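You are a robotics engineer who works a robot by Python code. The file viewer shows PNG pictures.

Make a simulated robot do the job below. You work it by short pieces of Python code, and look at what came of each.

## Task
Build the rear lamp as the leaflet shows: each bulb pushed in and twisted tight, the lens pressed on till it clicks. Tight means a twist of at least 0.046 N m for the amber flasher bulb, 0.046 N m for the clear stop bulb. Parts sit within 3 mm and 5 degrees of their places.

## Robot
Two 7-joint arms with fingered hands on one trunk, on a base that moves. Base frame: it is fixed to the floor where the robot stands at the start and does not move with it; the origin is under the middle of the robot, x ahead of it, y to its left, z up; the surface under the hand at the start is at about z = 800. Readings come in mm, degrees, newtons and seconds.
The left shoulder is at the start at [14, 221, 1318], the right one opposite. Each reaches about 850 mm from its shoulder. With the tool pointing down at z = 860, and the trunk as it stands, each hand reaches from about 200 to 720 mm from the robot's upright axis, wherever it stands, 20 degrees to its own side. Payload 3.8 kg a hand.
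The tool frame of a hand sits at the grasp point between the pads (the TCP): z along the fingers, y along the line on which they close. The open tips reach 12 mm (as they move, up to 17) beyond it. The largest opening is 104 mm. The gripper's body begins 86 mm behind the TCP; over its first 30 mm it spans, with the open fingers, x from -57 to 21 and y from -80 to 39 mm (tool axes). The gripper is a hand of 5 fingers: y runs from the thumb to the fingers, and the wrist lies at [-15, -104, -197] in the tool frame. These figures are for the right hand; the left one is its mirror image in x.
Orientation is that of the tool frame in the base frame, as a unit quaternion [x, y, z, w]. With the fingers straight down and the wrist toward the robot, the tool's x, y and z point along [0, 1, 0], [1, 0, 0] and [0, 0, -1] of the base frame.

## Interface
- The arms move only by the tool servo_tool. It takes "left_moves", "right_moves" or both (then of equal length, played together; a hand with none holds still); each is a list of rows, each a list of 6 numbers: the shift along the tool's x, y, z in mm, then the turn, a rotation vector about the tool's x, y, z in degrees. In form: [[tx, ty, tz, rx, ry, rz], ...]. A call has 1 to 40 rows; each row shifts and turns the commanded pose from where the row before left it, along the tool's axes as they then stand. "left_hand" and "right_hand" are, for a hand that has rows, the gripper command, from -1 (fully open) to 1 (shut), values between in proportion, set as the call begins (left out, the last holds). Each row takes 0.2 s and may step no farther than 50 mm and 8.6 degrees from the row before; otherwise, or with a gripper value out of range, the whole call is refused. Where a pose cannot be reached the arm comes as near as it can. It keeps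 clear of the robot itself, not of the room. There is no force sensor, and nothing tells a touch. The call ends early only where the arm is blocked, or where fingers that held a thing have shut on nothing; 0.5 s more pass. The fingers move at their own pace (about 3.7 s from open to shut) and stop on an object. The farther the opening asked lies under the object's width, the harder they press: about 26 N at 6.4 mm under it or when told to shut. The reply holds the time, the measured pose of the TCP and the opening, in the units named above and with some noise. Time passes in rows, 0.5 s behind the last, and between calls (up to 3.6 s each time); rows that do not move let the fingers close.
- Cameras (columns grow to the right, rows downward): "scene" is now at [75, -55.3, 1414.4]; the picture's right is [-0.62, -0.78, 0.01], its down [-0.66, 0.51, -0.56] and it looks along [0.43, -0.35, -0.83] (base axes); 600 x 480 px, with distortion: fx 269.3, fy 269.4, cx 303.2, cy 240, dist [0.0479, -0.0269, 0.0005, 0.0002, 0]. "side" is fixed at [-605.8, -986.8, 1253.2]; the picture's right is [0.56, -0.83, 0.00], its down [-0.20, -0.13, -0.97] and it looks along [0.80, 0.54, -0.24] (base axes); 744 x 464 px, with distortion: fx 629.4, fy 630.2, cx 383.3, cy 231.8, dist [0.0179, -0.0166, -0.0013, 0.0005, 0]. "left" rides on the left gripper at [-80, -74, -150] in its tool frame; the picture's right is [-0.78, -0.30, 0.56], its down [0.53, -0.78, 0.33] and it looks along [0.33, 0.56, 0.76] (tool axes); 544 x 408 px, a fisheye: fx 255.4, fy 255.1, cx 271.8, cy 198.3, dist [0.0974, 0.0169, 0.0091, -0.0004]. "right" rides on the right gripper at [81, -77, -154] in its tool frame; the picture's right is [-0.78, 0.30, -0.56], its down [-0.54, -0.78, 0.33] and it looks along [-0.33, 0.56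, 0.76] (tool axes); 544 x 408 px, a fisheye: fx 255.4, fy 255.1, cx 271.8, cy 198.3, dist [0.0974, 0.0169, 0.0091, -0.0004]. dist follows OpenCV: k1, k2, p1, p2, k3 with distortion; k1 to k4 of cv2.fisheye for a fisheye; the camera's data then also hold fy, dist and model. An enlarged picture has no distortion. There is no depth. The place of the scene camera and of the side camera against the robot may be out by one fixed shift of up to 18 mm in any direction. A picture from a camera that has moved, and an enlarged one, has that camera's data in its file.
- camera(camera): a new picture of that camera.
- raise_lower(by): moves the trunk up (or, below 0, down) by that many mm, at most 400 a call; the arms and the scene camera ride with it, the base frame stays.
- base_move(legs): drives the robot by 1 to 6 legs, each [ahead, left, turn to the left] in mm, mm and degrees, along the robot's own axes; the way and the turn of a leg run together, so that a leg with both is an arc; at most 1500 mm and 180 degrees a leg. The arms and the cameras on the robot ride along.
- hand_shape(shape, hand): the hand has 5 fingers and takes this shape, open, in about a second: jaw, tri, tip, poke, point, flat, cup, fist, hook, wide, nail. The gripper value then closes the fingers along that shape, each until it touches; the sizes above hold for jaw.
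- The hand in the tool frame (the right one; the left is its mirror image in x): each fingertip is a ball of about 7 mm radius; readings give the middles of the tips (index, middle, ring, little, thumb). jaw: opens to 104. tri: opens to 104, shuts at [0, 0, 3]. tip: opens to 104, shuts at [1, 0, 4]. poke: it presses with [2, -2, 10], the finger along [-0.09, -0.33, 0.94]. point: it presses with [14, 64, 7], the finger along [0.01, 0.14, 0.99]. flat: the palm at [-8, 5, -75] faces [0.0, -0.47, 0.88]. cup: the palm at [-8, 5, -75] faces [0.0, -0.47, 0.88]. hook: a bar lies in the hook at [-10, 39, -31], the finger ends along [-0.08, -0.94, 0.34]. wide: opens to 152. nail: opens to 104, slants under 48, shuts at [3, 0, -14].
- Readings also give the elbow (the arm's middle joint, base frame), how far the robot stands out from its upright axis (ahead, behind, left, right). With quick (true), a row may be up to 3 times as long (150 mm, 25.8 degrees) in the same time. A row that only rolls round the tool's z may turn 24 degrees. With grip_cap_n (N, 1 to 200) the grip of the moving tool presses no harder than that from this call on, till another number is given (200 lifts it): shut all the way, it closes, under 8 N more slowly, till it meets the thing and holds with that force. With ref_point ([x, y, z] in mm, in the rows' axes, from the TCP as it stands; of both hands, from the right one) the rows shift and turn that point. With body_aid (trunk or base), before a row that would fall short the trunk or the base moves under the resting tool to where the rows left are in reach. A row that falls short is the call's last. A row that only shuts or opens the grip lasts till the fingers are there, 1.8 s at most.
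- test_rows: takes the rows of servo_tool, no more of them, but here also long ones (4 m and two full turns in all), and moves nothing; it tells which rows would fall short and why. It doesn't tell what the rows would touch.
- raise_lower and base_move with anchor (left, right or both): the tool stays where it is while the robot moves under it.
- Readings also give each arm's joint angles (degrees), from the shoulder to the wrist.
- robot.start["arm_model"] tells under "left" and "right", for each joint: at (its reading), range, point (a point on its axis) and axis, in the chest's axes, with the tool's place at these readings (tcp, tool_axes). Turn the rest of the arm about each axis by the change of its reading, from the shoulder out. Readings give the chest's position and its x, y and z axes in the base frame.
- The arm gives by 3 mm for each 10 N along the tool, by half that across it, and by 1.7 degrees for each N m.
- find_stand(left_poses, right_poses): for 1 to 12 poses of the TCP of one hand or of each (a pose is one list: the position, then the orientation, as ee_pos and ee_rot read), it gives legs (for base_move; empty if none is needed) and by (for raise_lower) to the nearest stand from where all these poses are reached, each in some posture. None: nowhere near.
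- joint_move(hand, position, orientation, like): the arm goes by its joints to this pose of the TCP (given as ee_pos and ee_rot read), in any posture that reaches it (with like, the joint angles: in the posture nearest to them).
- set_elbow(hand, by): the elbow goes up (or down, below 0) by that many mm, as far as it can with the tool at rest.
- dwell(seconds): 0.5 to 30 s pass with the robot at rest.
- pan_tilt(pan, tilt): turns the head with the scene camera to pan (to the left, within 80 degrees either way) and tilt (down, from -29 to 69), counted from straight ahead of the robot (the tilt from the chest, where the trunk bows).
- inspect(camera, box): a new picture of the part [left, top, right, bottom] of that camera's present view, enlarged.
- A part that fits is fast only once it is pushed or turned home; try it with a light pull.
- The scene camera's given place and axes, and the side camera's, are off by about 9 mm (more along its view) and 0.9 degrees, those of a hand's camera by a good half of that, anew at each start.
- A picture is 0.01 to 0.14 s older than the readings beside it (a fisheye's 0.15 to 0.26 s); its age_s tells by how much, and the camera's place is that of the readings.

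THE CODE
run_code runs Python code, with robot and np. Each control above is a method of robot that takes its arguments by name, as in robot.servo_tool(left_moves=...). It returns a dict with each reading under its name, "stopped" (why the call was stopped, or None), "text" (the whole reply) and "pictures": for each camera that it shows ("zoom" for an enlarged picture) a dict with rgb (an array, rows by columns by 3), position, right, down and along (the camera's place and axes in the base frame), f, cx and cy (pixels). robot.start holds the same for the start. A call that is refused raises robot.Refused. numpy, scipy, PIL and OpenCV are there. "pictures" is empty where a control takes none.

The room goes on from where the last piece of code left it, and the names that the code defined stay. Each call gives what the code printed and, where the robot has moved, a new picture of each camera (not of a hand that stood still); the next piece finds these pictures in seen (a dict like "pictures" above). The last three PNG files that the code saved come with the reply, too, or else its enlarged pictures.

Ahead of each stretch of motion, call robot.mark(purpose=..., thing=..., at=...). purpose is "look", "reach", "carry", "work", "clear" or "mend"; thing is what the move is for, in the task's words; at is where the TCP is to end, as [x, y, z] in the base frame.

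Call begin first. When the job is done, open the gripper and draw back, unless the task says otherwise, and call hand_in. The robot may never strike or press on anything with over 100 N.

Request:
begin()

```text
The code runs in /workdir/runs/start0.
time_s: 0.0
left_ee_pos: [474.4, -50.6, 1122.1]
left_ee_rot: [0.707, 0.707, 0.0, 0.001]
left_finger_gap: 103.5
left_shape: jaw
left_fingertips: [[-5.8, 59.0, 3.5], [11.5, 58.7, 3.6], [27.7, 59.5, 0.3], [43.5, 57.7, -19.3], [-0.1, -58.9, 1.8]]
left_joint angles: [59.2, 9.8, -58.4, 101.7, 23.9, -104.0, 61.9]
left_elbow: [269.3, 248.1, 1178.1]
right_ee_pos: [284.1, -440.5, 1073.2]
right_ee_rot: [0.707, 0.707, 0.0, 0.0]
right_finger_gap: 104.0
right_shape: jaw
right_fingertips: [[6.2, 58.5, 2.8], [-11.6, 58.7, 3.9], [-28.7, 59.1, 0.1], [-42.7, 56.8, -18.9], [0.0, -58.7, 1.7]]
right_joint angles: [13.7, 142.1, -57.4, 135.6, 77.9, 2.5, 37.2]
right_elbow: [-21.0, -422.5, 1528.8]
trunk travel left (down, up): [-388.0, 68.0]
robot x, y, heading: [3.0, -1.1, 0.1]
stands out: [550.0, 316.0, 309.0, 507.0]
chest position: [-26.2, 0.0, 1318.2]
chest axes: [[0.9999, 0.0, -0.0136], [0.0, 1.0, 0.0001], [0.0136, -0.0001, 0.9999]]
head pan, tilt: [-38.4, 55.7]
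at 0 s; pictures: scene, right, left, side
```

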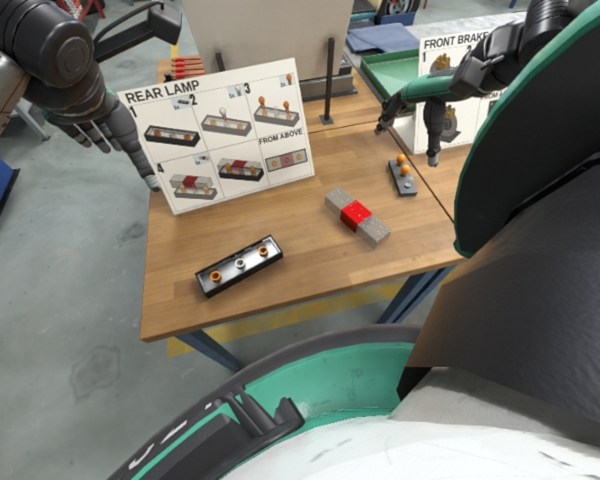

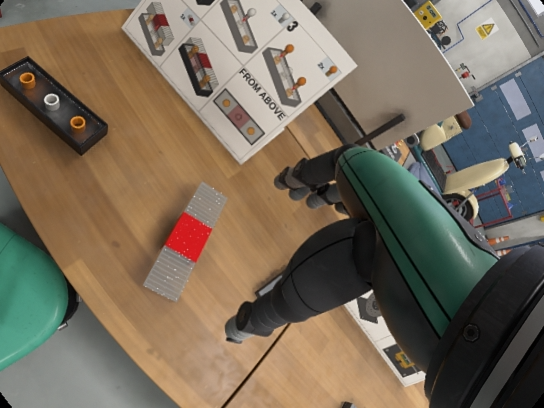

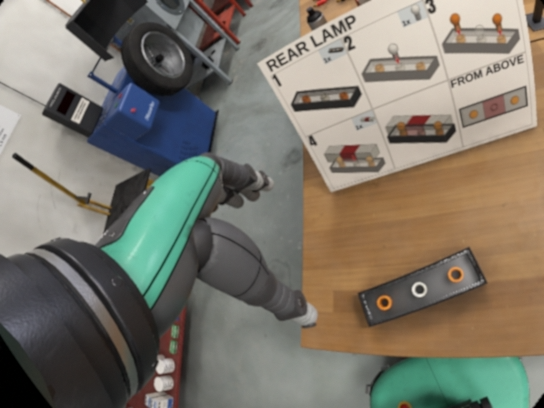

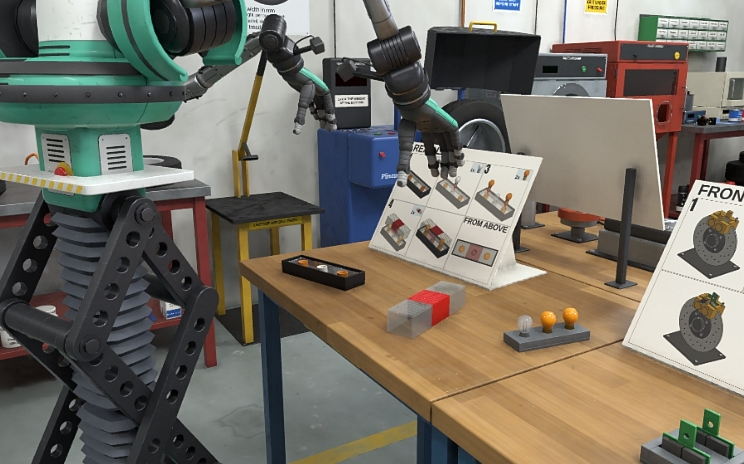

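```python
import numpy as np, cv2
from PIL import Image
print(robot.start.keys())
print(robot.start["arm_model"])
def sv(p,name):
    Image.fromarray(p['rgb']).save(name)
r=robot.inspect(camera="scene",box=[110,50,320,220]); z1=r['pictures']['zoom']; sv(z1,'a.png'); print(r['text']); print({k:v for k,v in z1.items() if k!='rgb'}, z1['rgb'].shape)
r=robot.inspect(camera="left",box=[255,0,544,200]); z2=r['pictures']['zoom']; sv(z2,'b.png')
r=robot.inspect(camera="right",box=[120,0,360,170]); z3=r['pictures']['zoom']; sv(z3,'c.png')
```

```text
dict_keys(['stopped', 'text', 'time_s', 'left_ee_pos', 'left_ee_rot', 'left_finger_gap', 'left_shape', 'left_fingertips', 'left_joint angles', 'left_elbow', 'right_ee_pos', 'right_ee_rot', 'right_finger_gap', 'right_shape', 'right_fingertips', 'right_joint angles', 'right_elbow', 'trunk travel left (down, up)', 'robot x, y, heading', 'stands out', 'chest position', 'chest axes', 'head pan, tilt', 'pictures', 'arm_model'])
{'left': {'at': [59.17, 9.78, -58.39, 101.72, 23.93, -103.99, 61.94], 'range': [[-66.0, 170.0], [-23.0, 147.0], [-147.0, 147.0], [2.0, 144.0], [-164.0, 164.0], [-115.0, 115.0], [-172.0, 172.0]], 'point': [[39.8, 152.2, 0.2], [39.8, 221.3, 0.2], [114.0, 236.1, -44.0], [298.6, 246.0, -136.1], [347.8, 156.0, -99.0], [395.2, -34.9, 6.0], [428.9, -34.9, -37.5]], 'axis': [[0.0, -1.0, 0.0001], [0.5123, 0.0001, 0.8588], [-0.8463, -0.1698, 0.5049], [-0.3599, -0.5166, -0.7769], [-0.2127, 0.8562, -0.4708], [-0.6975, -0.4705, -0.5405], [-0.6126, 0.0, 0.7904]], 'slides': [False, False, False, False, False, False, False], 'tcp': [502.3, -50.0, -189.8], 'tool_axes': [[-0.0001, 1.0, -0.0001], [0.9999, 0.0001, 0.0136], [0.0136, -0.0001, -0.9999]]}, 'right': {'at': [13.7, 142.09, -57.44, 135.65, 77.89, 2.46, 37.23], 'range': [[-66.0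, 170.0], [-23.0, 147.0], [-147.0, 147.0], [2.0, 144.0], [-164.0, 164.0], [-115.0, 115.0], [-172.0, 172.0]], 'point': [[39.8, -151.9, 0.3], [39.8, -220.9, 0.3], [23.4, -274.8, 67.4], [4.3, -420.0, 213.0], [75.5, -449.5, 135.9], [206.0, -455.2, -44.9], [239.7, -455.2, -88.4]], 'axis': [[0.0, -1.0, 0.0001], [-0.9715, 0.0, -0.237], [-0.187, -0.6143, 0.7666], [0.7404, 0.4247, 0.5209], [0.585, -0.0257, -0.8106], [0.4788, -0.7958, 0.3708], [0.6125, 0.0003, -0.7904]], 'slides': [False, False, False, False, False, False, False], 'tcp': [313.1, -440.2, -240.7], 'tool_axes': [[-0.0007, 1.0, -0.0002], [0.9999, 0.0007, 0.0135], [0.0135, -0.0002, -0.9999]]}}
2.86 times; it has an f, cx and cy of its own
{'position': array([  75. ,  -55.3, 1414.4]), 'right': array([-0.6209, -0.7838,  0.0084]), 'down': array([-0.655 ,  0.5129, -0.555 ]), 'along': array([ 0.4307, -0.35  , -0.8318]), 'f': 770.9, 'cx': 547.8, 'cy': 535.0, 'age_s': 0.049} (479, 600, 3)
at 0 s; pictures: a.png, b.png, c.png
```

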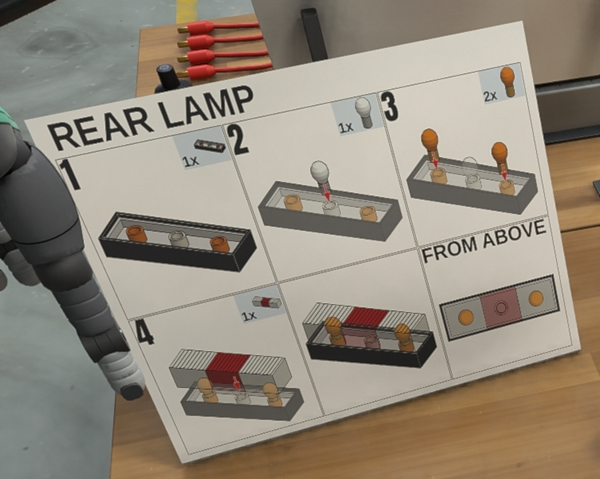

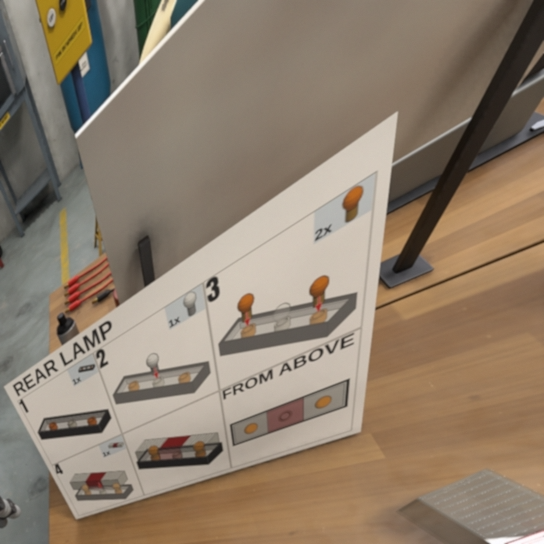

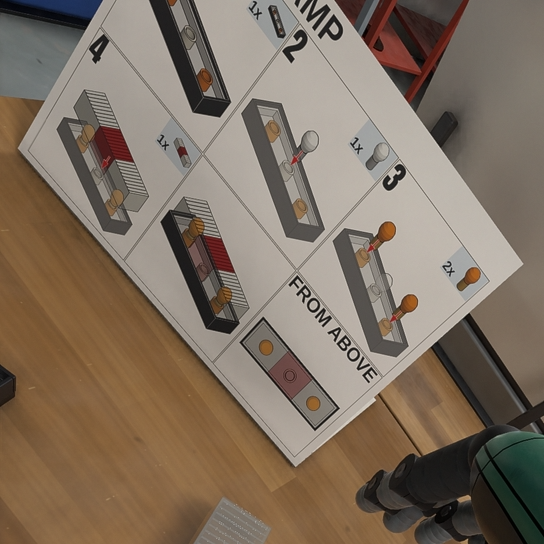

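```python
Z={}
def zoom(cam,box,name):
    r=robot.inspect(camera=cam,box=box); z=r['pictures']['zoom']; sv(z,name+'.png'); Z[name]=z; print(name,r['text'],z['rgb'].shape); return z
zoom("scene",[190,220,290,310],'s_h')
zoom("scene",[370,140,440,205],'s_r')
zoom("scene",[310,175,400,255],'s_l')
```

```text
s_h 5.34 times; it has an f, cx and cy of its own (479, 600, 3)
s_r 7.42 times; it has an f, cx and cy of its own (479, 600, 3)
s_l 6.00 times; it has an f, cx and cy of its own (479, 600, 3)
at 0 s; pictures: s_h.png, s_r.png, s_l.png
```

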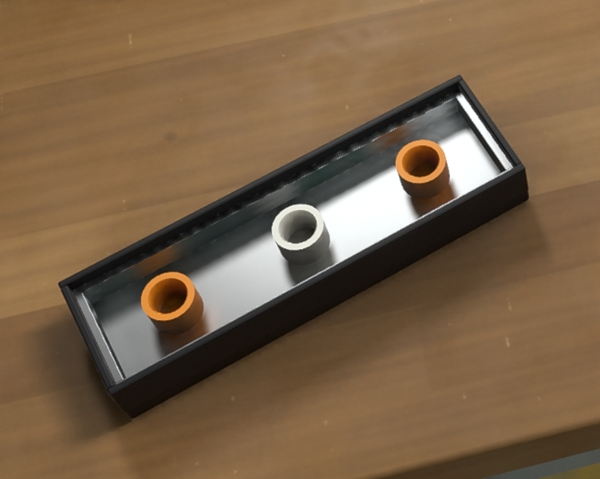

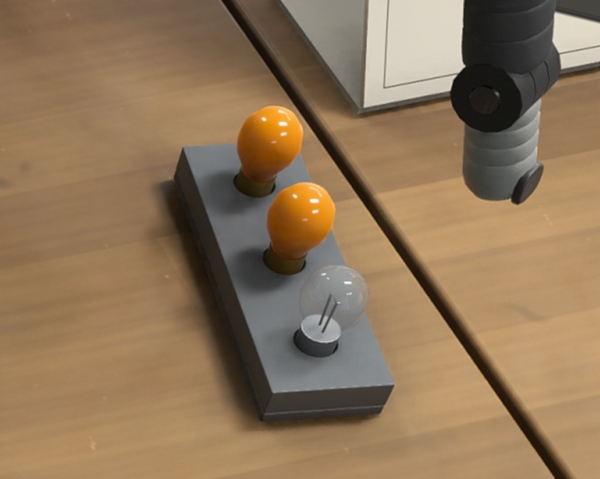

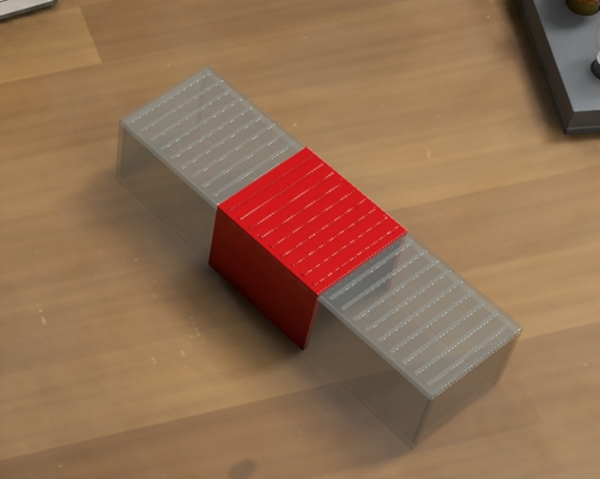

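```python
zoom("side",[262,235,386,312],'d_h')
zoom("side",[485,290,609,367],'d_r')
zoom("side",[365,270,489,347],'d_l')
```

```text
d_h 6.00 times; it has an f, cx and cy of its own (462, 744, 3)
d_r 6.00 times; it has an f, cx and cy of its own (462, 744, 3)
d_l 6.00 times; it has an f, cx and cy of its own (462, 744, 3)
at 0 s; pictures: d_h.png, d_r.png, d_l.png
```

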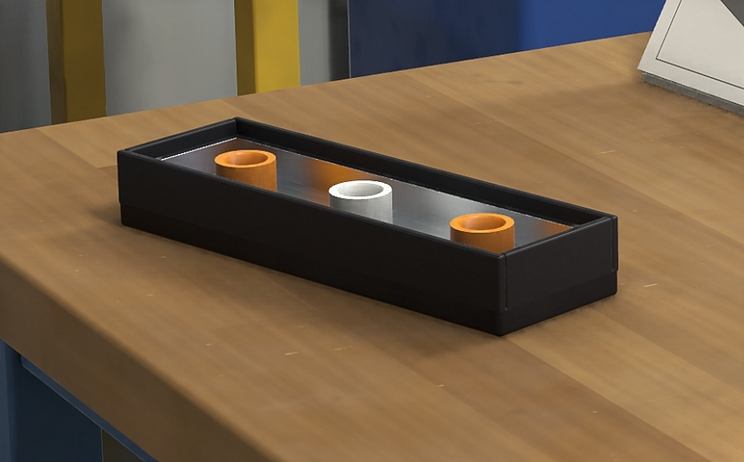

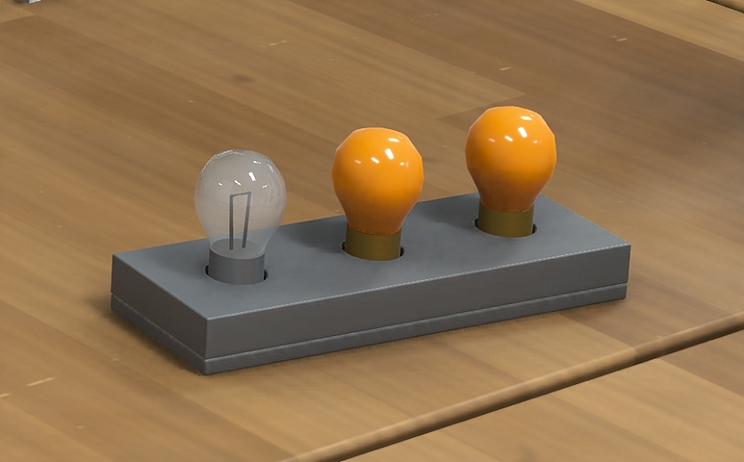

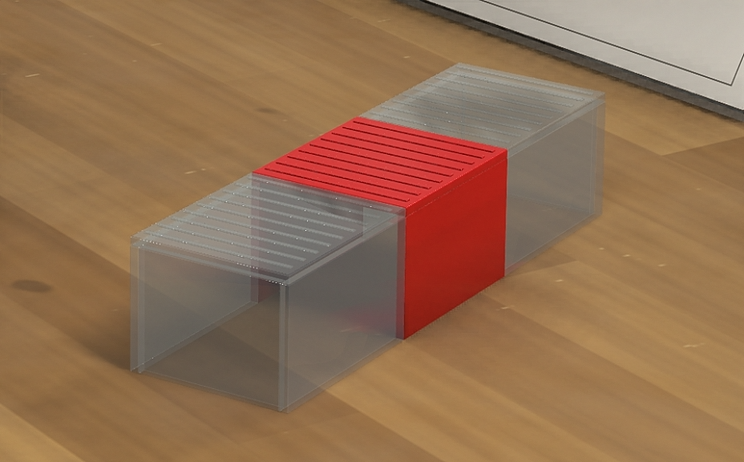

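```python
zoom("right",[0,45,120,165],'r_h')
zoom("right",[120,175,250,305],'r_l')
zoom("left",[350,220,495,345],'l_h')
```

```text
r_h 2.29 times; it has an f, cx and cy of its own (544, 544, 3)
r_l 3.60 times; it has an f, cx and cy of its own (544, 544, 3)
l_h 2.53 times; it has an f, cx and cy of its own (544, 544, 3)
at 0 s; pictures: r_h.png, r_l.png, l_h.png
```

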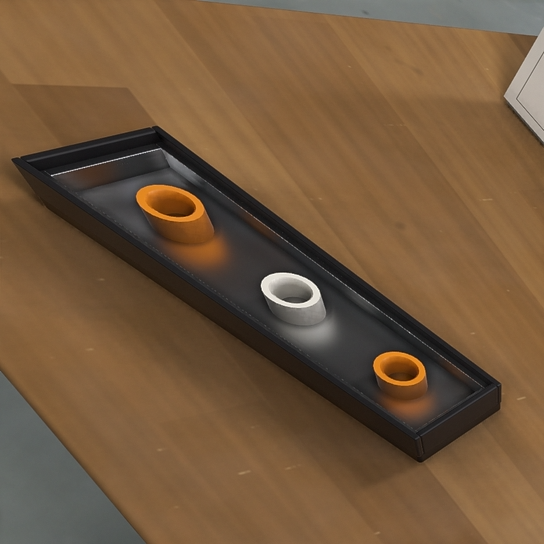

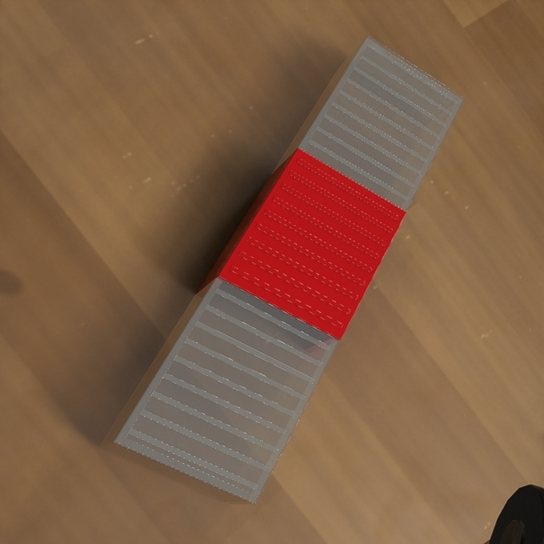

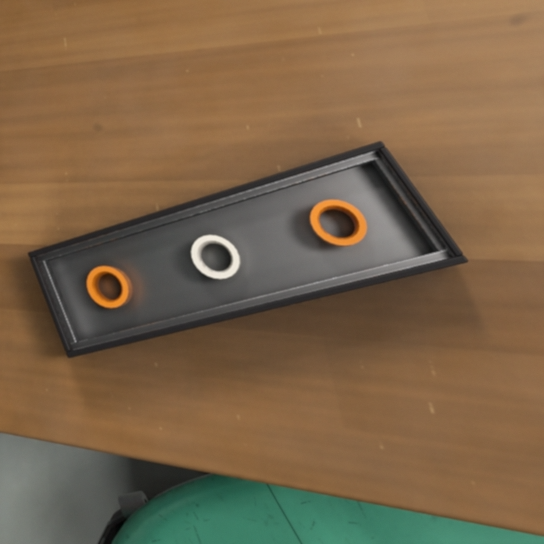

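```python
from scipy.spatial.transform import Rotation as Rot
from scipy.optimize import least_squares
np.set_printoptions(precision=2,suppress=True,linewidth=160)
def ray(z,u,v):
    d=z['along']+z['right']*(u-z['cx'])/z['f']+z['down']*(v-z['cy'])/z['f']
    return np.array(z['position'],float), d/np.linalg.norm(d)
def tri(obs):
    A=np.zeros((3,3));b=np.zeros(3);rs=[]
    for n,u,v in obs:
        o,d=ray(Z[n],u,v);M=np.eye(3)-np.outer(d,d);A+=M;b+=M@o;rs.append((o,M))
    p=np.linalg.solve(A,b)
    return p,[round(float(np.linalg.norm(M@(p-o))),1) for o,M in rs]
OBS={
'A':[('s_h',168,296),('d_h',245,158),('r_h',170,203),('l_h',108,287)],
'M':[('s_h',298,228),('d_h',360,189),('r_h',290,289),('l_h',215,257)],
'B':[('s_h',421,162),('d_h',482,222),('r_h',400,368),('l_h',338,222)],
'hFL':[('s_h',59,283),('d_h',237,117),('r_h',158,126),('l_h',28,252)],
'hFR':[('s_h',460,75),('d_h',617,215),('r_h',501,383),('l_h',382,142)],
'hNR':[('s_h',525,168),('d_h',502,255),('r_h',419,437),('l_h',468,261)],
'hNL':[('s_h',111,393),('d_h',118,151),('r_h',12,159),('l_h',70,357)],
'rFL':[('s_l',220,206),('d_l',358,117),('r_l',298,149)],
'rFR':[('s_l',306,147),('d_l',507,150),('r_l',406,211)],
'rNR':[('s_l',407,232),('d_l',405,208),('r_l',340,340)],
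'rNL':[('s_l',318,295),('d_l',253,172),('r_l',219,277)],
'lFL':[('s_l',121,121),('d_l',459,63),('r_l',368,37)],
'lFR':[('s_l',207,67),('d_l',605,93),('r_l',463,98)],
'lNR':[('s_l',522,329),('d_l',285,281),('r_l',255,503)],
'lNL':[('s_l',432,400),('d_l',131,238),('r_l',114,441)],
'bC':[('s_r',334,296),('d_r',241,195)],
'b1':[('s_r',301,213),('d_r',378,172)],
'b2':[('s_r',270,136),('d_r',511,151)],
'kNL':[('s_r',272,391),('d_r',112,254)],
'kNR':[('s_r',394,385),('d_r',207,319)],
}
for k,o in OBS.items(): print(k,*tri(o))
for n in ['s_h','d_h','r_h','l_h']: print(n,{k:v for k,v in Z[n].items() if k!='rgb'})
print({k:v for k,v in robot.start['pictures']['right'].items() if k!='rgb'})
```

```text
A [416.35 -65.38 849.69] [7.5, 9.5, 11.8, 10.1]
M [ 410.87 -124.1   848.8 ] [10.3, 10.7, 12.4, 12.4]
B [ 405.58 -183.64  847.53] [13.1, 11.4, 13.0, 14.6]
hFL [448.93 -33.08 852.7 ] [5.6, 9.4, 11.3, 8.6]
hFR [ 431.39 -222.94  849.8 ] [14.6, 12.6, 13.5, 15.6]
hNR [ 373.44 -217.02  849.53] [14.9, 11.6, 12.4, 16.1]
hNL [391.   -26.91 852.06] [6.4, 7.8, 11.3, 9.3]
rFL [ 366.3  -410.92  867.19] [12.1, 11.2, 20.8]
rFR [ 367.87 -463.62  865.4 ] [14.0, 10.4, 21.9]
rNR [ 306.52 -462.95  866.15] [13.9, 10.4, 21.4]
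rNL [ 306.14 -410.17  867.64] [11.8, 11.0, 19.9]
lFL [ 430.67 -411.17  865.94] [11.7, 11.2, 20.9]
lFR [ 432.3  -463.89  864.28] [13.5, 10.8, 22.4]
lNR [ 242.36 -462.19  865.44] [14.7, 10.0, 20.9]
lNL [ 242.33 -408.98  867.16] [11.9, 11.0, 19.6]
bC [ 326.03 -641.79  868.35] [6.7, 6.7]
b1 [ 363.6  -666.88  868.81] [7.2, 7.2]
b2 [ 401.05 -692.05  868.88] [7.7, 7.7]
kNL [ 318.62 -608.17  845.07] [6.1, 6.1]
kNR [ 291.23 -647.28  845.55] [6.3, 6.3]
s_h {'position': array([  75. ,  -55.3, 1414.4]), 'right': array([-0.62, -0.78,  0.01]), 'down': array([-0.66,  0.51, -0.56]), 'along': array([ 0.43, -0.35, -0.83]), 'f': 1438.1, 'cx': 634.9, 'cy': 106.5, 'age_s': 0.049}
d_h {'position': array([-605.8, -986.8, 1253.2]), 'right': array([ 0.56, -0.83,  0.  ]), 'down': array([-0.2 , -0.13, -0.97]), 'along': array([ 0.8 ,  0.54, -0.24]), 'f': 3776.3, 'cx': 727.5, 'cy': -19.1, 'age_s': 0.092}
r_h {'position': array([ 208.1, -358.2, 1226.3]), 'right': array([ 0.3 , -0.78,  0.56]), 'down': array([-0.78, -0.54, -0.33]), 'along': array([ 0.56, -0.33, -0.76]), 'f': 585.7, 'cx': 924.6, 'cy': 574.8, 'age_s': 0.232}
l_h {'position': array([ 398. , -128.5, 1272.9]), 'right': array([-0.3 , -0.78, -0.56]), 'down': array([-0.78,  0.54, -0.33]), 'along': array([ 0.56,  0.33, -0.76]), 'f': 645.5, 'cx': -202.5, 'cy': -2.0, 'age_s': 0.215}
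{'position': array([ 208.1, -358.2, 1226.3]), 'right': array([ 0.3 , -0.78,  0.56]), 'down': array([-0.78, -0.54, -0.33]), 'along': array([ 0.56, -0.33, -0.76]), 'f': 255.4, 'cx': 271.8, 'cy': 198.3, 'fy': 255.1, 'dist': array([ 0.1 ,  0.02,  0.01, -0.  ]), 'model': 'fisheye', 'age_s': 0.232}
at 0 s; pictures: none, as the robot has not moved
```

```python
zoom("scene",[360,90,460,170],'s_rf')
zoom("side",[370,125,494,202],'d_rf')
zoom("side",[255,75,379,152],'d_lf')
```

```text
s_rf 6.05 times; it has an f, cx and cy of its own (479, 600, 3)
d_rf 6.00 times; it has an f, cx and cy of its own (462, 744, 3)
d_lf 6.01 times; it has an f, cx and cy of its own (462, 744, 3)
at 0 s; pictures: s_rf.png, d_rf.png, d_lf.png
```

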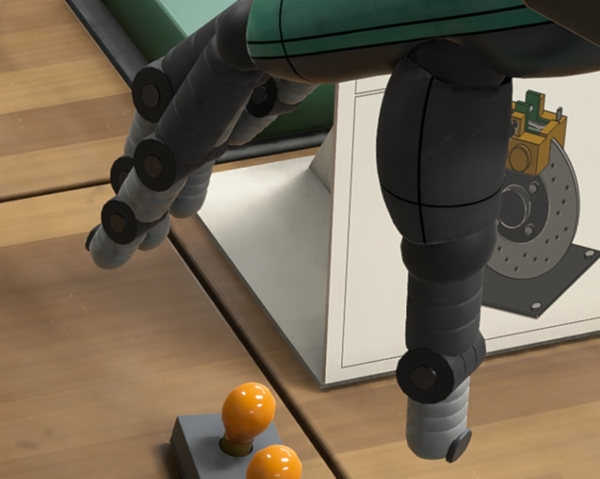

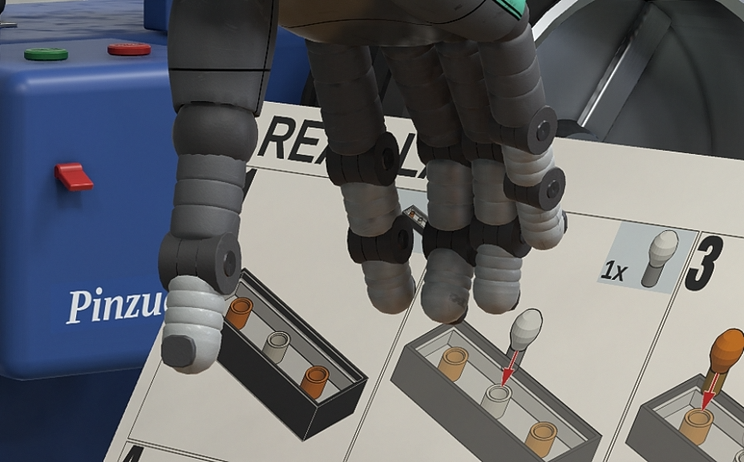

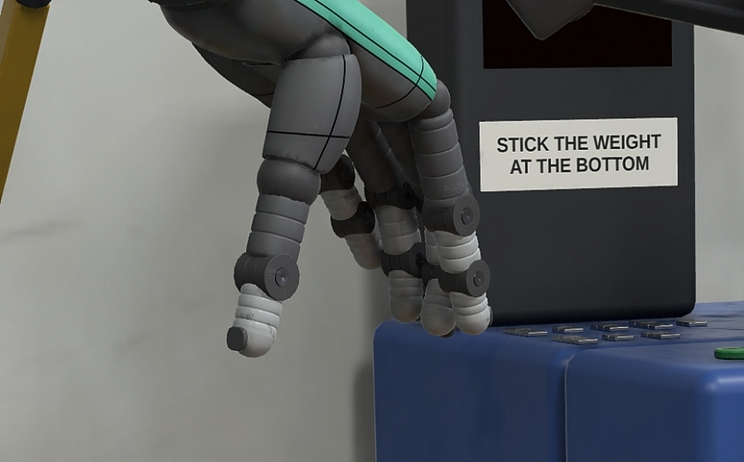

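```python
zoom("scene",[50,105,170,200],'s_lf')
zoom("right",[190,140,400,350],'r_rf')
zoom("left",[160,140,360,340],'l_lf')
```

```text
s_lf 5.11 times; it has an f, cx and cy of its own (479, 600, 3)
r_rf 2.26 times; it has an f, cx and cy of its own (544, 544, 3)
l_lf 2.43 times; it has an f, cx and cy of its own (544, 544, 3)
at 0 s; pictures: s_lf.png, r_rf.png, l_lf.png
```

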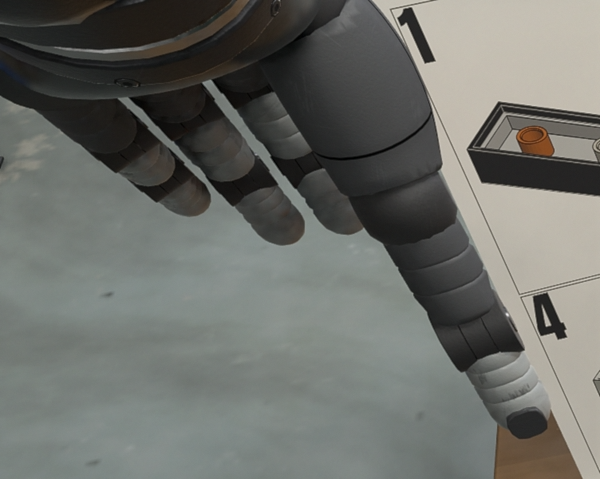

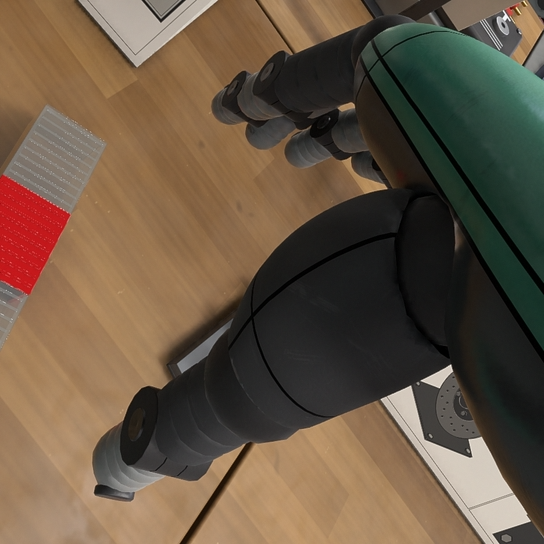

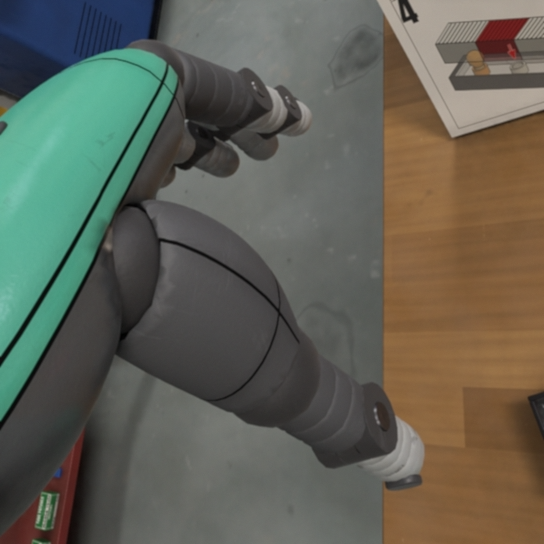

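```python
Z['s_leaf']=z1;Z['l_leaf']=z2;Z['r_leaf']=z3
zoom("side",[350,130,570,300],'d_leaf')
zoom("left",[245,30,400,210],'l_leaf2')
zoom("scene",[120,270,240,360],'s_corner')
print(robot.camera(camera="scene").keys())
```

```text
d_leaf 2.72 times; it has an f, cx and cy of its own (462, 744, 3)
l_leaf2 2.56 times; it has an f, cx and cy of its own (544, 544, 3)
s_corner 5.10 times; it has an f, cx and cy of its own (479, 600, 3)
dict_keys(['stopped', 'text', 'taken', 'pictures'])
at 0 s; pictures: d_leaf.png, l_leaf2.png, s_corner.png
```

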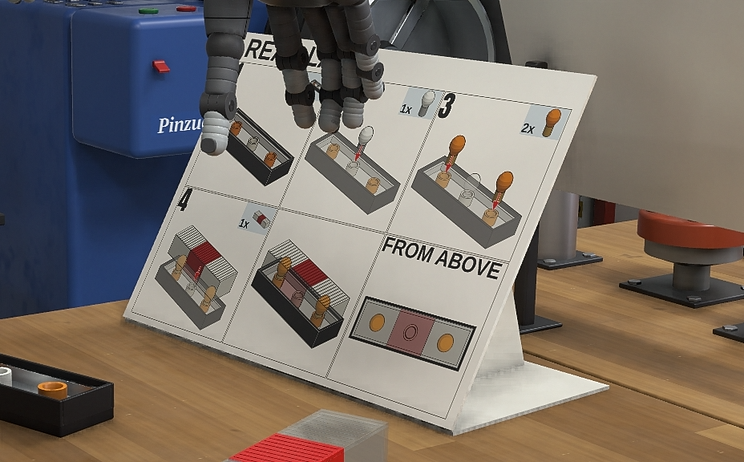

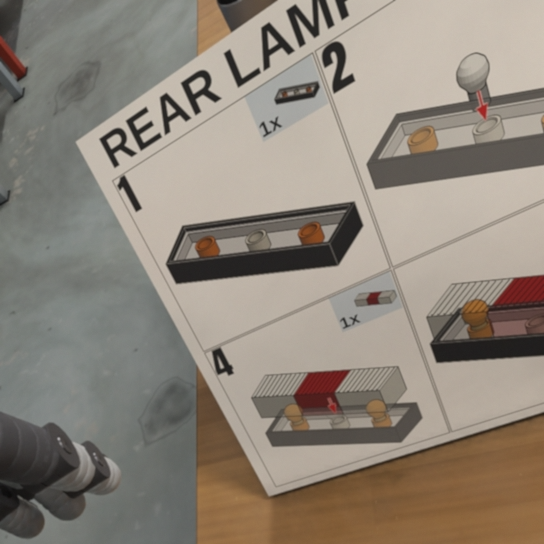

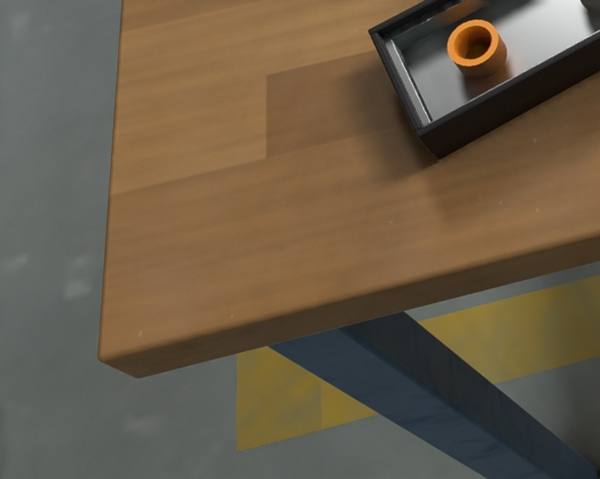

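```python
OBS.update({
'pTR':[('s_leaf',523,21),('d_leaf',597,75),('r_leaf',523,264),('l_leaf',398,112)],
'pBR':[('s_leaf',580,350),('d_leaf',452,430),('r_leaf',295,466),('l_leaf',361,432)],
'pBL':[('s_leaf',183,463),('d_leaf',123,316),('r_leaf',18,151),('l_leaf',77,518),('l_leaf2',270,496)],
'pTL':[('s_leaf',24,120),('l_leaf2',76,142)],
'pO1':[('s_leaf',466,317),('d_leaf',377,323),('r_leaf',266,347),('l_leaf',251,429)],
'pO2':[('s_leaf',536,298),('d_leaf',445,343),('r_leaf',313.5,404),('l_leaf',324,402)],
})
S=robot.start
def pose(r,h): return np.array(r[h+'_ee_pos'],float), Rot.from_quat(r[h+'_ee_rot'])
def tips(r,h):
    p,R=pose(r,h); return p+R.apply(np.array(r[h+'_fingertips']))
TR=tips(S,'right');TL=tips(S,'left')
CTRL=[('s_rf',110,250,TR[0]),('s_rf',187,202,TR[2]),('s_rf',436,432,TR[4]),
('d_rf',192,346,TR[4]),('d_rf',389,291,TR[0]),('d_rf',444,300,TR[1]),('d_rf',496,290,TR[2]),('d_rf',543,228,TR[3]),
('d_lf',254,337,TL[4]),('d_lf',471,316,TL[0]),('d_lf',438,318,TL[1]),('d_lf',405,305,TL[2]),('d_lf',370,254,TL[3]),
('s_lf',187,194,TL[3]),('s_lf',280,220,TL[2]),('s_lf',342,211,TL[1]),('s_lf',521,408,TL[4]),
('r_rf',228,107,TR[0]),('r_rf',263,132,TR[1]),('r_rf',301,151,TR[2]),('r_rf',122,463,TR[4]),
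('l_lf',295,119,TL[0]),('l_lf',261,143,TL[1]),('l_lf',223,161,TL[2]),('l_lf',396,455,TL[4])]
CAMS=['s','d','r','l']
DEL={c:np.zeros(6) for c in CAMS}
def campose(n,D=None):
    z=Z[n];d=(D or DEL)[n[0]]
    R=np.array([z['right'],z['down'],z['along']]).T
    U,_,Vt=np.linalg.svd(R);R=U@Vt
    return np.array(z['position'],float)+R@d[:3], R@Rot.from_rotvec(np.radians(d[3:])).as_matrix()
def proj(n,P,D=None):
    z=Z[n];o,R=campose(n,D);q=(np.array(P)-o)@R
    return np.stack([z['cx']+z['f']*q[...,0]/q[...,2],z['cy']+z['f']*q[...,1]/q[...,2]],-1)
def cray(n,u,v,D=None):
    z=Z[n];o,R=campose(n,D);d=R@np.array([(u-z['cx'])/z['f'],(v-z['cy'])/z['f'],1.]);return o,d/np.linalg.norm(d)
def miss(n,u,v,P,D=None):
    o,d=cray(n,u,v,D);w=P-o;return w-d*(w@d)
def ctri(obs,D=None):
    A=np.zeros((3,3));b=np.zeros(3);rs=[]
    for n,u,v in obs:
        o,d=cray(n,u,v,D);M=np.eye(3)-np.outer(d,d);A+=M;b+=M@o;rs.append((o,M))
    p=np.linalg.solve(A,b)
    return p,[round(float(np.linalg.norm(M@(p-o))),1) for o,M in rs]
def onz(n,u,v,zz):
    o,d=cray(n,u,v);return o+d*(zz-o[2])/d[2]
LEVEL=[['A','M','B'],['hFL','hFR','hNR','hNL'],['rFL','rFR','rNR','rNL','lFL','lFR','lNR','lNL'],['bC','b1','b2'],['kNL','kNR']]
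def BA():
    global DEL,PT
    keys=list(OBS)
    x0=np.concatenate([DEL[c] for c in CAMS]+[ctri(OBS[k])[0] for k in keys])
    def f(x):
        D={c:x[6*i:6*i+6] for i,c in enumerate(CAMS)};P=dict(zip(keys,x[24:].reshape(-1,3)));res=[]
        for c in CAMS:
            sp,sr=(12,0.7) if c in 'sd' else (3.5,0.4)
            res+=list(D[c][:3]/sp)+list(D[c][3:]/sr)
        for k in keys:
            for n,u,v in OBS[k]: res+=list(miss(n,u,v,P[k],D)/0.6)
        for n,u,v,Q in CTRL: res+=list(miss(n,u,v,Q,D)/1.0)
        for g in LEVEL:
            zs=np.array([P[k][2] for k in g]);res+=list((zs-zs.mean())/0.3)
        return np.array(res)
    s=least_squares(f,x0,loss='soft_l1',f_scale=2)
    DEL={c:s.x[6*i:6*i+6] for i,c in enumerate(CAMS)};PT=dict(zip(keys,s.x[24:].reshape(-1,3)))
    cov=np.linalg.inv(s.jac.T@s.jac);sd=np.sqrt(np.diag(cov))
    for i,c in enumerate(CAMS): print(c,DEL[c],sd[6*i:6*i+6])
    for i,k in enumerate(keys): print(k,PT[k],sd[24+3*i:27+3*i],[round(float(np.linalg.norm(miss(n,u,v,PT[k]))),1) for n,u,v in OBS[k]])
    print([(n,round(float(np.linalg.norm(miss(n,u,v,Q))),1)) for n,u,v,Q in CTRL])
BA()
```

```text
s [-6.96 16.05 15.77 -0.74 -1.08  0.92] [1.83 1.34 0.82 0.15 0.17 0.08]
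d [-10.23  10.46   6.3   -0.34  -0.35   0.05] [2.09 2.04 2.49 0.09 0.1  0.12]
r [ 4.11  2.85  7.25  0.28 -0.03 -0.08] [0.72 0.85 0.84 0.16 0.14 0.07]
l [ -4.08  -2.85 -15.67  -0.16  -0.44  -0.  ] [0.91 0.92 1.02 0.16 0.18 0.11]
A [419.31 -50.21 826.81] [0.9  0.66 0.85] [0.3, 0.1, 0.2, 0.2]
M [ 413.01 -111.68  826.79] [0.88 0.6  0.84] [0.3, 0.2, 0.4, 0.1]
B [ 406.89 -173.65  826.76] [0.87 0.56 0.84] [0.3, 0.0, 0.1, 0.2]
hFL [453.82 -16.07 829.39] [0.95 0.71 0.85] [0.1, 0.5, 0.1, 0.3]
hFR [ 433.32 -214.21  829.53] [0.9  0.55 0.82] [0.2, 0.1, 0.2, 0.1]
hNR [ 373.34 -208.27  829.54] [0.86 0.56 0.82] [0.9, 0.5, 1.1, 0.5]
hNL [392.91 -10.26 829.52] [0.88 0.72 0.84] [0.4, 0.3, 0.3, 0.6]
rFL [ 371.84 -399.6   841.46] [0.87 0.62 0.73] [0.4, 0.3, 0.3]
rFR [ 372.32 -452.91  841.37] [0.91 0.66 0.73] [0.1, 0.0, 0.1]
rNR [ 310.18 -452.54  841.42] [0.87 0.64 0.73] [0.2, 0.3, 0.3]
rNL [ 310.44 -399.06  841.45] [0.83 0.6  0.73] [0.1, 0.5, 0.3]
lFL [ 436.86 -399.6   841.37] [0.96 0.64 0.74] [0.3, 0.4, 0.2]
lFR [ 437.12 -452.81  841.28] [1.01 0.71 0.74] [0.5, 0.7, 0.3]
lNR [ 244.67 -451.88  841.22] [0.88 0.64 0.74] [0.3, 1.0, 0.3]
lNL [ 244.96 -398.03  841.3 ] [0.84 0.61 0.73] [0.8, 0.5, 0.2]
bC [ 329.11 -618.51  840.06] [1.2  0.91 0.94] [0.4, 0.4]
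b1 [ 366.56 -643.96  840.08] [1.27 0.97 0.95] [0.6, 0.5]
b2 [ 403.76 -669.4   840.04] [1.34 1.03 0.97] [0.6, 0.7]
kNL [ 321.97 -584.49  816.78] [1.2  0.88 0.95] [0.5, 0.4]
kNR [ 294.92 -623.61  816.73] [1.24 0.92 0.95] [0.1, 0.1]
pTR [ 688.2  -499.5  1064.78] [1.18 0.82 1.  ] [0.6, 0.6, 0.2, 0.7]
pBR [ 544.49 -453.47  804.13] [1.22 0.82 1.12] [1.0, 0.9, 0.4, 0.5]
pBL [670.39 -53.18 804.27] [1.51 0.96 1.24] [0.3, 0.5, 1.4, 2.1, 0.8]
pTL [ 807.07  -97.04 1068.47] [6.41 0.79 3.1 ] [0.1, 0.1]
pO1 [ 608.6  -354.77  859.75] [1.17 0.71 1.02] [0.5, 0.3, 0.5, 0.6]
pO2 [ 585.56 -427.29  860.  ] [1.16 0.77 1.02] [0.3, 0.6, 0.7, 0.2]
[('s_rf', 0.7), ('s_rf', 1.3), ('s_rf', 0.8), ('d_rf', 0.6), ('d_rf', 0.4), ('d_rf', 0.3), ('d_rf', 0.9), ('d_rf', 1.4), ('d_lf', 0.7), ('d_lf', 0.5), ('d_lf', 1.3), ('d_lf', 0.2), ('d_lf', 0.8), ('s_lf', 0.6), ('s_lf', 1.2), ('s_lf', 0.4), ('s_lf', 0.8), ('r_rf', 0.7), ('r_rf', 0.3), ('r_rf', 1.0), ('r_rf', 1.5), ('l_lf', 0.5), ('l_lf', 0.1), ('l_lf', 0.4), ('l_lf', 0.8)]
at 0 s; pictures: none, as the robot has not moved
```

```python
def zat(n,u,v,xy):
    o,d=cray(n,u,v);t=((np.array(xy[:2])-o[:2])@d[:2])/(d[:2]@d[:2]);return o+d*t
print('housing bottom',zat('d_h',501,336,PT['hNR']),zat('d_h',122,224,PT['hNL']),zat('d_h',617,293,PT['hFR']), ctri([('s_h',528,199),('d_h',501,336),('r_h',421,462)]))
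print('housing step',zat('d_h',505,309,PT['hNR']))
print('rack bottom',zat('d_r',205,375,PT['kNR']),ctri([('s_r',381,413),('d_r',205,375)]))
print('lens bottom',zat('d_l',404,339,PT['rNR']),zat('d_l',504,277,PT['rFR']),zat('s_l',304,350,PT['rNL']),zat('s_l',209,264,PT['rFL']))
print('bulb top',zat('d_r',378,127,PT['b1']),'neck',zat('d_r',374,229,PT['b1']),'racktop',zat('d_r',374,248,PT['b1']))
def sc(n,P):
    o,R=campose(n);return ((P-o)@R)[2]/Z[n]['f']
print('scale',sc('d_r',PT['b1']),sc('d_h',PT['M']),sc('s_h',PT['M']))
def crop(n,box,k,name=None,grid=True,marks=None):
    im=Z[n]['rgb'][box[1]:box[3],box[0]:box[2]]
    im=cv2.resize(im,None,fx=k,fy=k,interpolation=cv2.INTER_CUBIC).copy()
    if grid:
        for u in range((box[0]//20+1)*20,box[2],20):
            x=int((u-box[0]+.5)*k);cv2.line(im,(x,0),(x,8),(255,255,0),1);cv2.putText(im,str(u),(x-12,20),0,0.4,(255,255,0),1)
        for v in range((box[1]//20+1)*20,box[3],20):
            y=int((v-box[1]+.5)*k);cv2.line(im,(0,y),(8,y),(255,255,0),1);cv2.putText(im,str(v),(10,y+4),0,0.4,(255,255,0),1)
    for P,col in (marks or []):
        for uv in np.atleast_2d(proj(n,P)):
            cv2.circle(im,(int(round((uv[0]-box[0]+.5)*k)),int(round((uv[1]-box[1]+.5)*k))),1,col,-1)
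    Image.fromarray(im).save((name or n+'_c')+'.png')
def ring(c,r,N=40):
    a=np.linspace(0,2*np.pi,N,endpoint=False);return np.array(c)+r*np.stack([np.cos(a),np.sin(a),0*a],1)
crop('d_r',[180,90,570,300],3)
crop('s_h',[250,120,460,280],5,marks=[(ring(PT[k],r),(0,0,255)) for k in 'MB' for r in (8,11.5)])
crop('d_h',[200,135,530,260],4,marks=[(ring(PT[k],r),(0,0,255)) for k in 'AMB' for r in (8,11.5)])
```

```text
housing bottom [ 373.   -207.85  800.33] [392.92 -10.27 800.33] [ 433.17 -214.01  800.2 ] (array([ 373.35, -207.55,  800.12]), [0.1, 0.0, 0.1])
housing step [ 373.96 -209.08  810.2 ]
rack bottom [ 295.05 -623.94  800.35] (array([ 294.85, -624.04,  800.48]), [0.0, 0.0])
lens bottom [ 310.36 -452.88  800.16] [ 372.36 -452.97  799.44] [ 310.45 -399.06  800.4 ] [ 372.2  -399.3   800.02]
bulb top [ 366.19 -642.86  853.04] neck [ 366.42 -643.55  822.49] racktop [ 366.53 -643.87  816.78]
scale 0.2806532038157278 0.3687284663813694 0.4464575339299466
at 0 s; pictures: d_r_c.png, s_h_c.png, d_h_c.png
```

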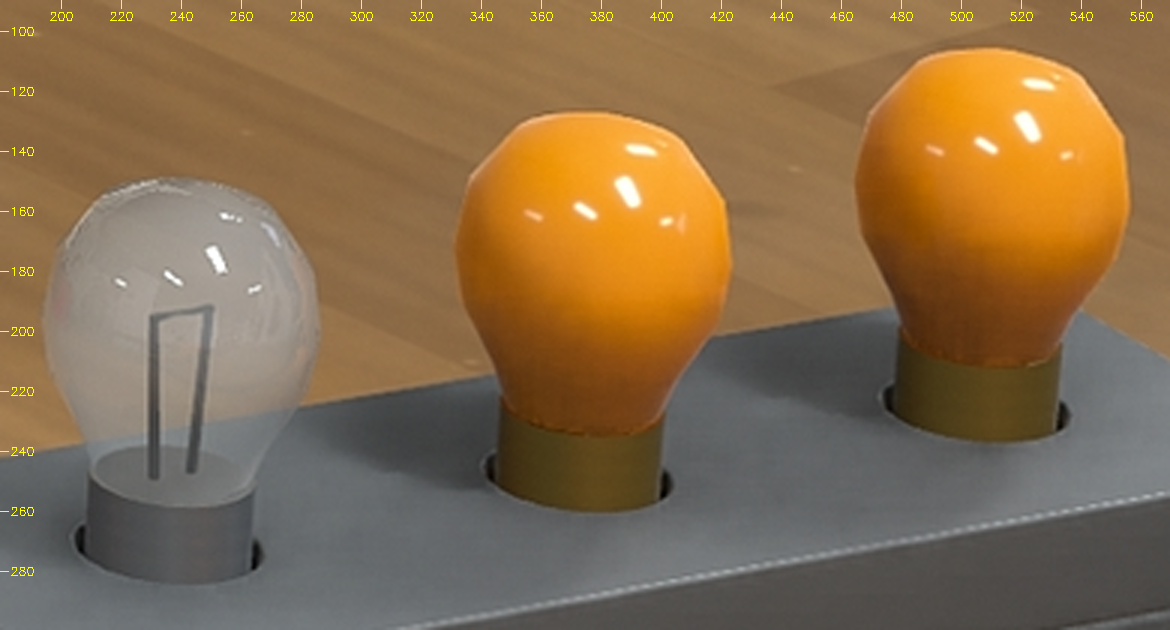

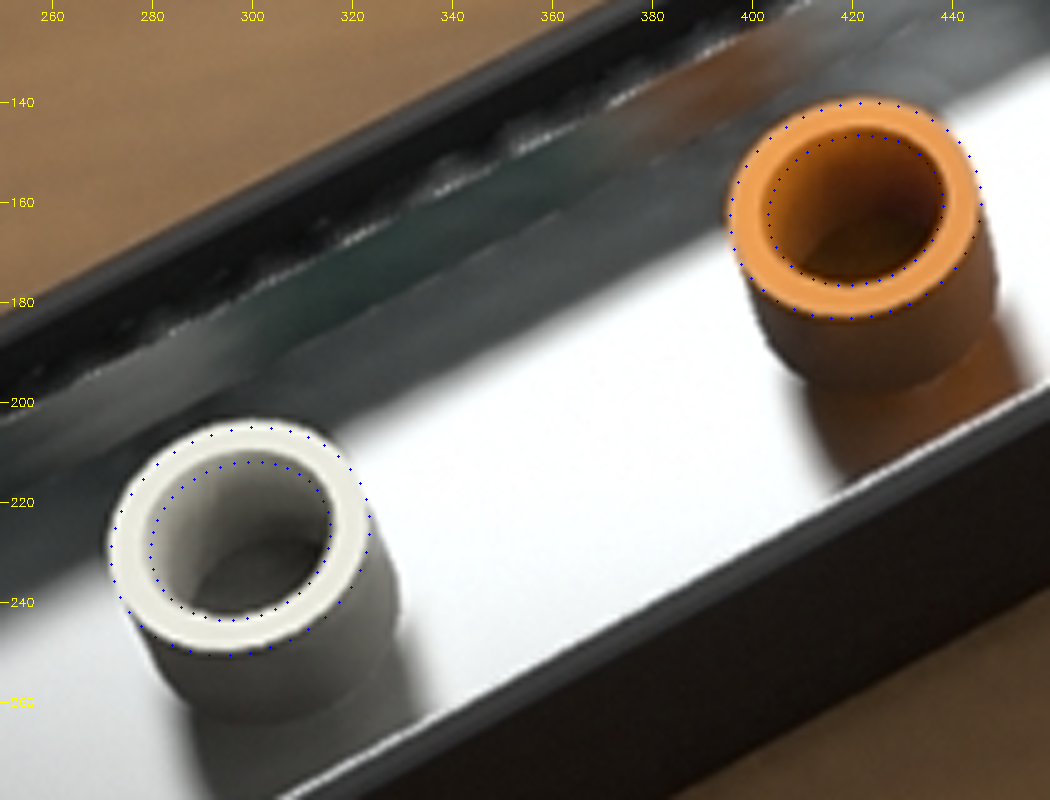

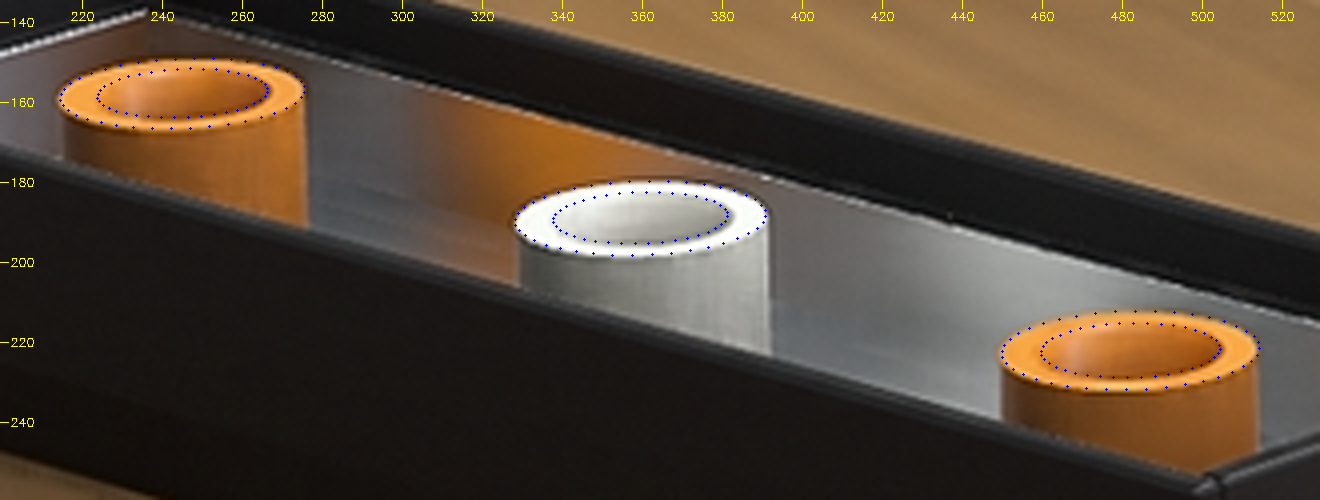

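```python
print('2nd leaflet corner',onz('s_r',363,110,804),onz('s_rf',325,386,804),onz('s_rf',598,357,804))
R0=Rot.from_matrix(np.array([[0,1,0],[1,0,0],[0,0,-1.]]).T)
def Ry(psi): return Rot.from_euler('z',psi,degrees=True)*R0
def yaw(R): y=R.apply([0,1,0]);return np.degrees(np.arctan2(y[1],y[0]))
CMD={'right':(np.array([283.9,-440.3,1073.2]),Ry(0)),'left':(np.array([474.0,-50.3,1121.9]),Ry(0))}
def rows_of(poses,start):
    p,R=start;rows=[]
    for q,Q in poses:
        rows.append([float(a) for a in list(R.inv().apply(np.array(q,float)-p))+list(np.degrees((R.inv()*Q).as_rotvec()))]);p,R=np.array(q,float),Q
    return rows
def P3(k,z): return np.array([PT[k][0],PT[k][1],z])
seq=[(P3('bC',890),Ry(-90)),(P3('bC',842),Ry(-90)),(P3('bC',910),Ry(-90)),([380,-380,930],Ry(-20)),(P3('M',890),Ry(55)),(P3('M',848),Ry(55)),(P3('M',848),Ry(0)),(P3('M',848),Ry(-60)),(P3('M',900),Ry(-60)),(P3('b1',890),Ry(-90)),(P3('b1',842),Ry(-90)),(P3('b2',842),Ry(-60))]
print(robot.test_rows(right_moves=rows_of(seq,CMD['right']))['text'])
seq=[(P3('b1',890),Ry(-90)),([380,-380,930],Ry(-20)),(P3('A',890),Ry(60)),(P3('A',848),Ry(60)),(P3('A',848),Ry(0)),(P3('A',848),Ry(-20)),(P3('A',848),Ry(-45))]
print(robot.test_rows(right_moves=rows_of(seq,CMD['right']))['text'])
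```

```text
2nd leaflet corner [ 411.17 -754.8   804.  ] [ 410.78 -754.98  804.  ] [ 332.55 -885.97  804.  ]
every row is in reach
right fingertips at the last pose, as now bent (base frame): [[438.0, -717.0, 839.0], [424.0, -726.0, 838.0], [409.0, -734.0, 842.0], [395.0, -740.0, 861.0], [374.0, -618.0, 840.0]]
every row is in reach
right fingertips at the last pose, as now bent (base frame): [[464.0, -87.0, 845.0], [453.0, -100.0, 844.0], [441.0, -112.0, 848.0], [429.0, -121.0, 867.0], [377.0, -8.0, 846.0]]
at 0 s; pictures: scene, side
```

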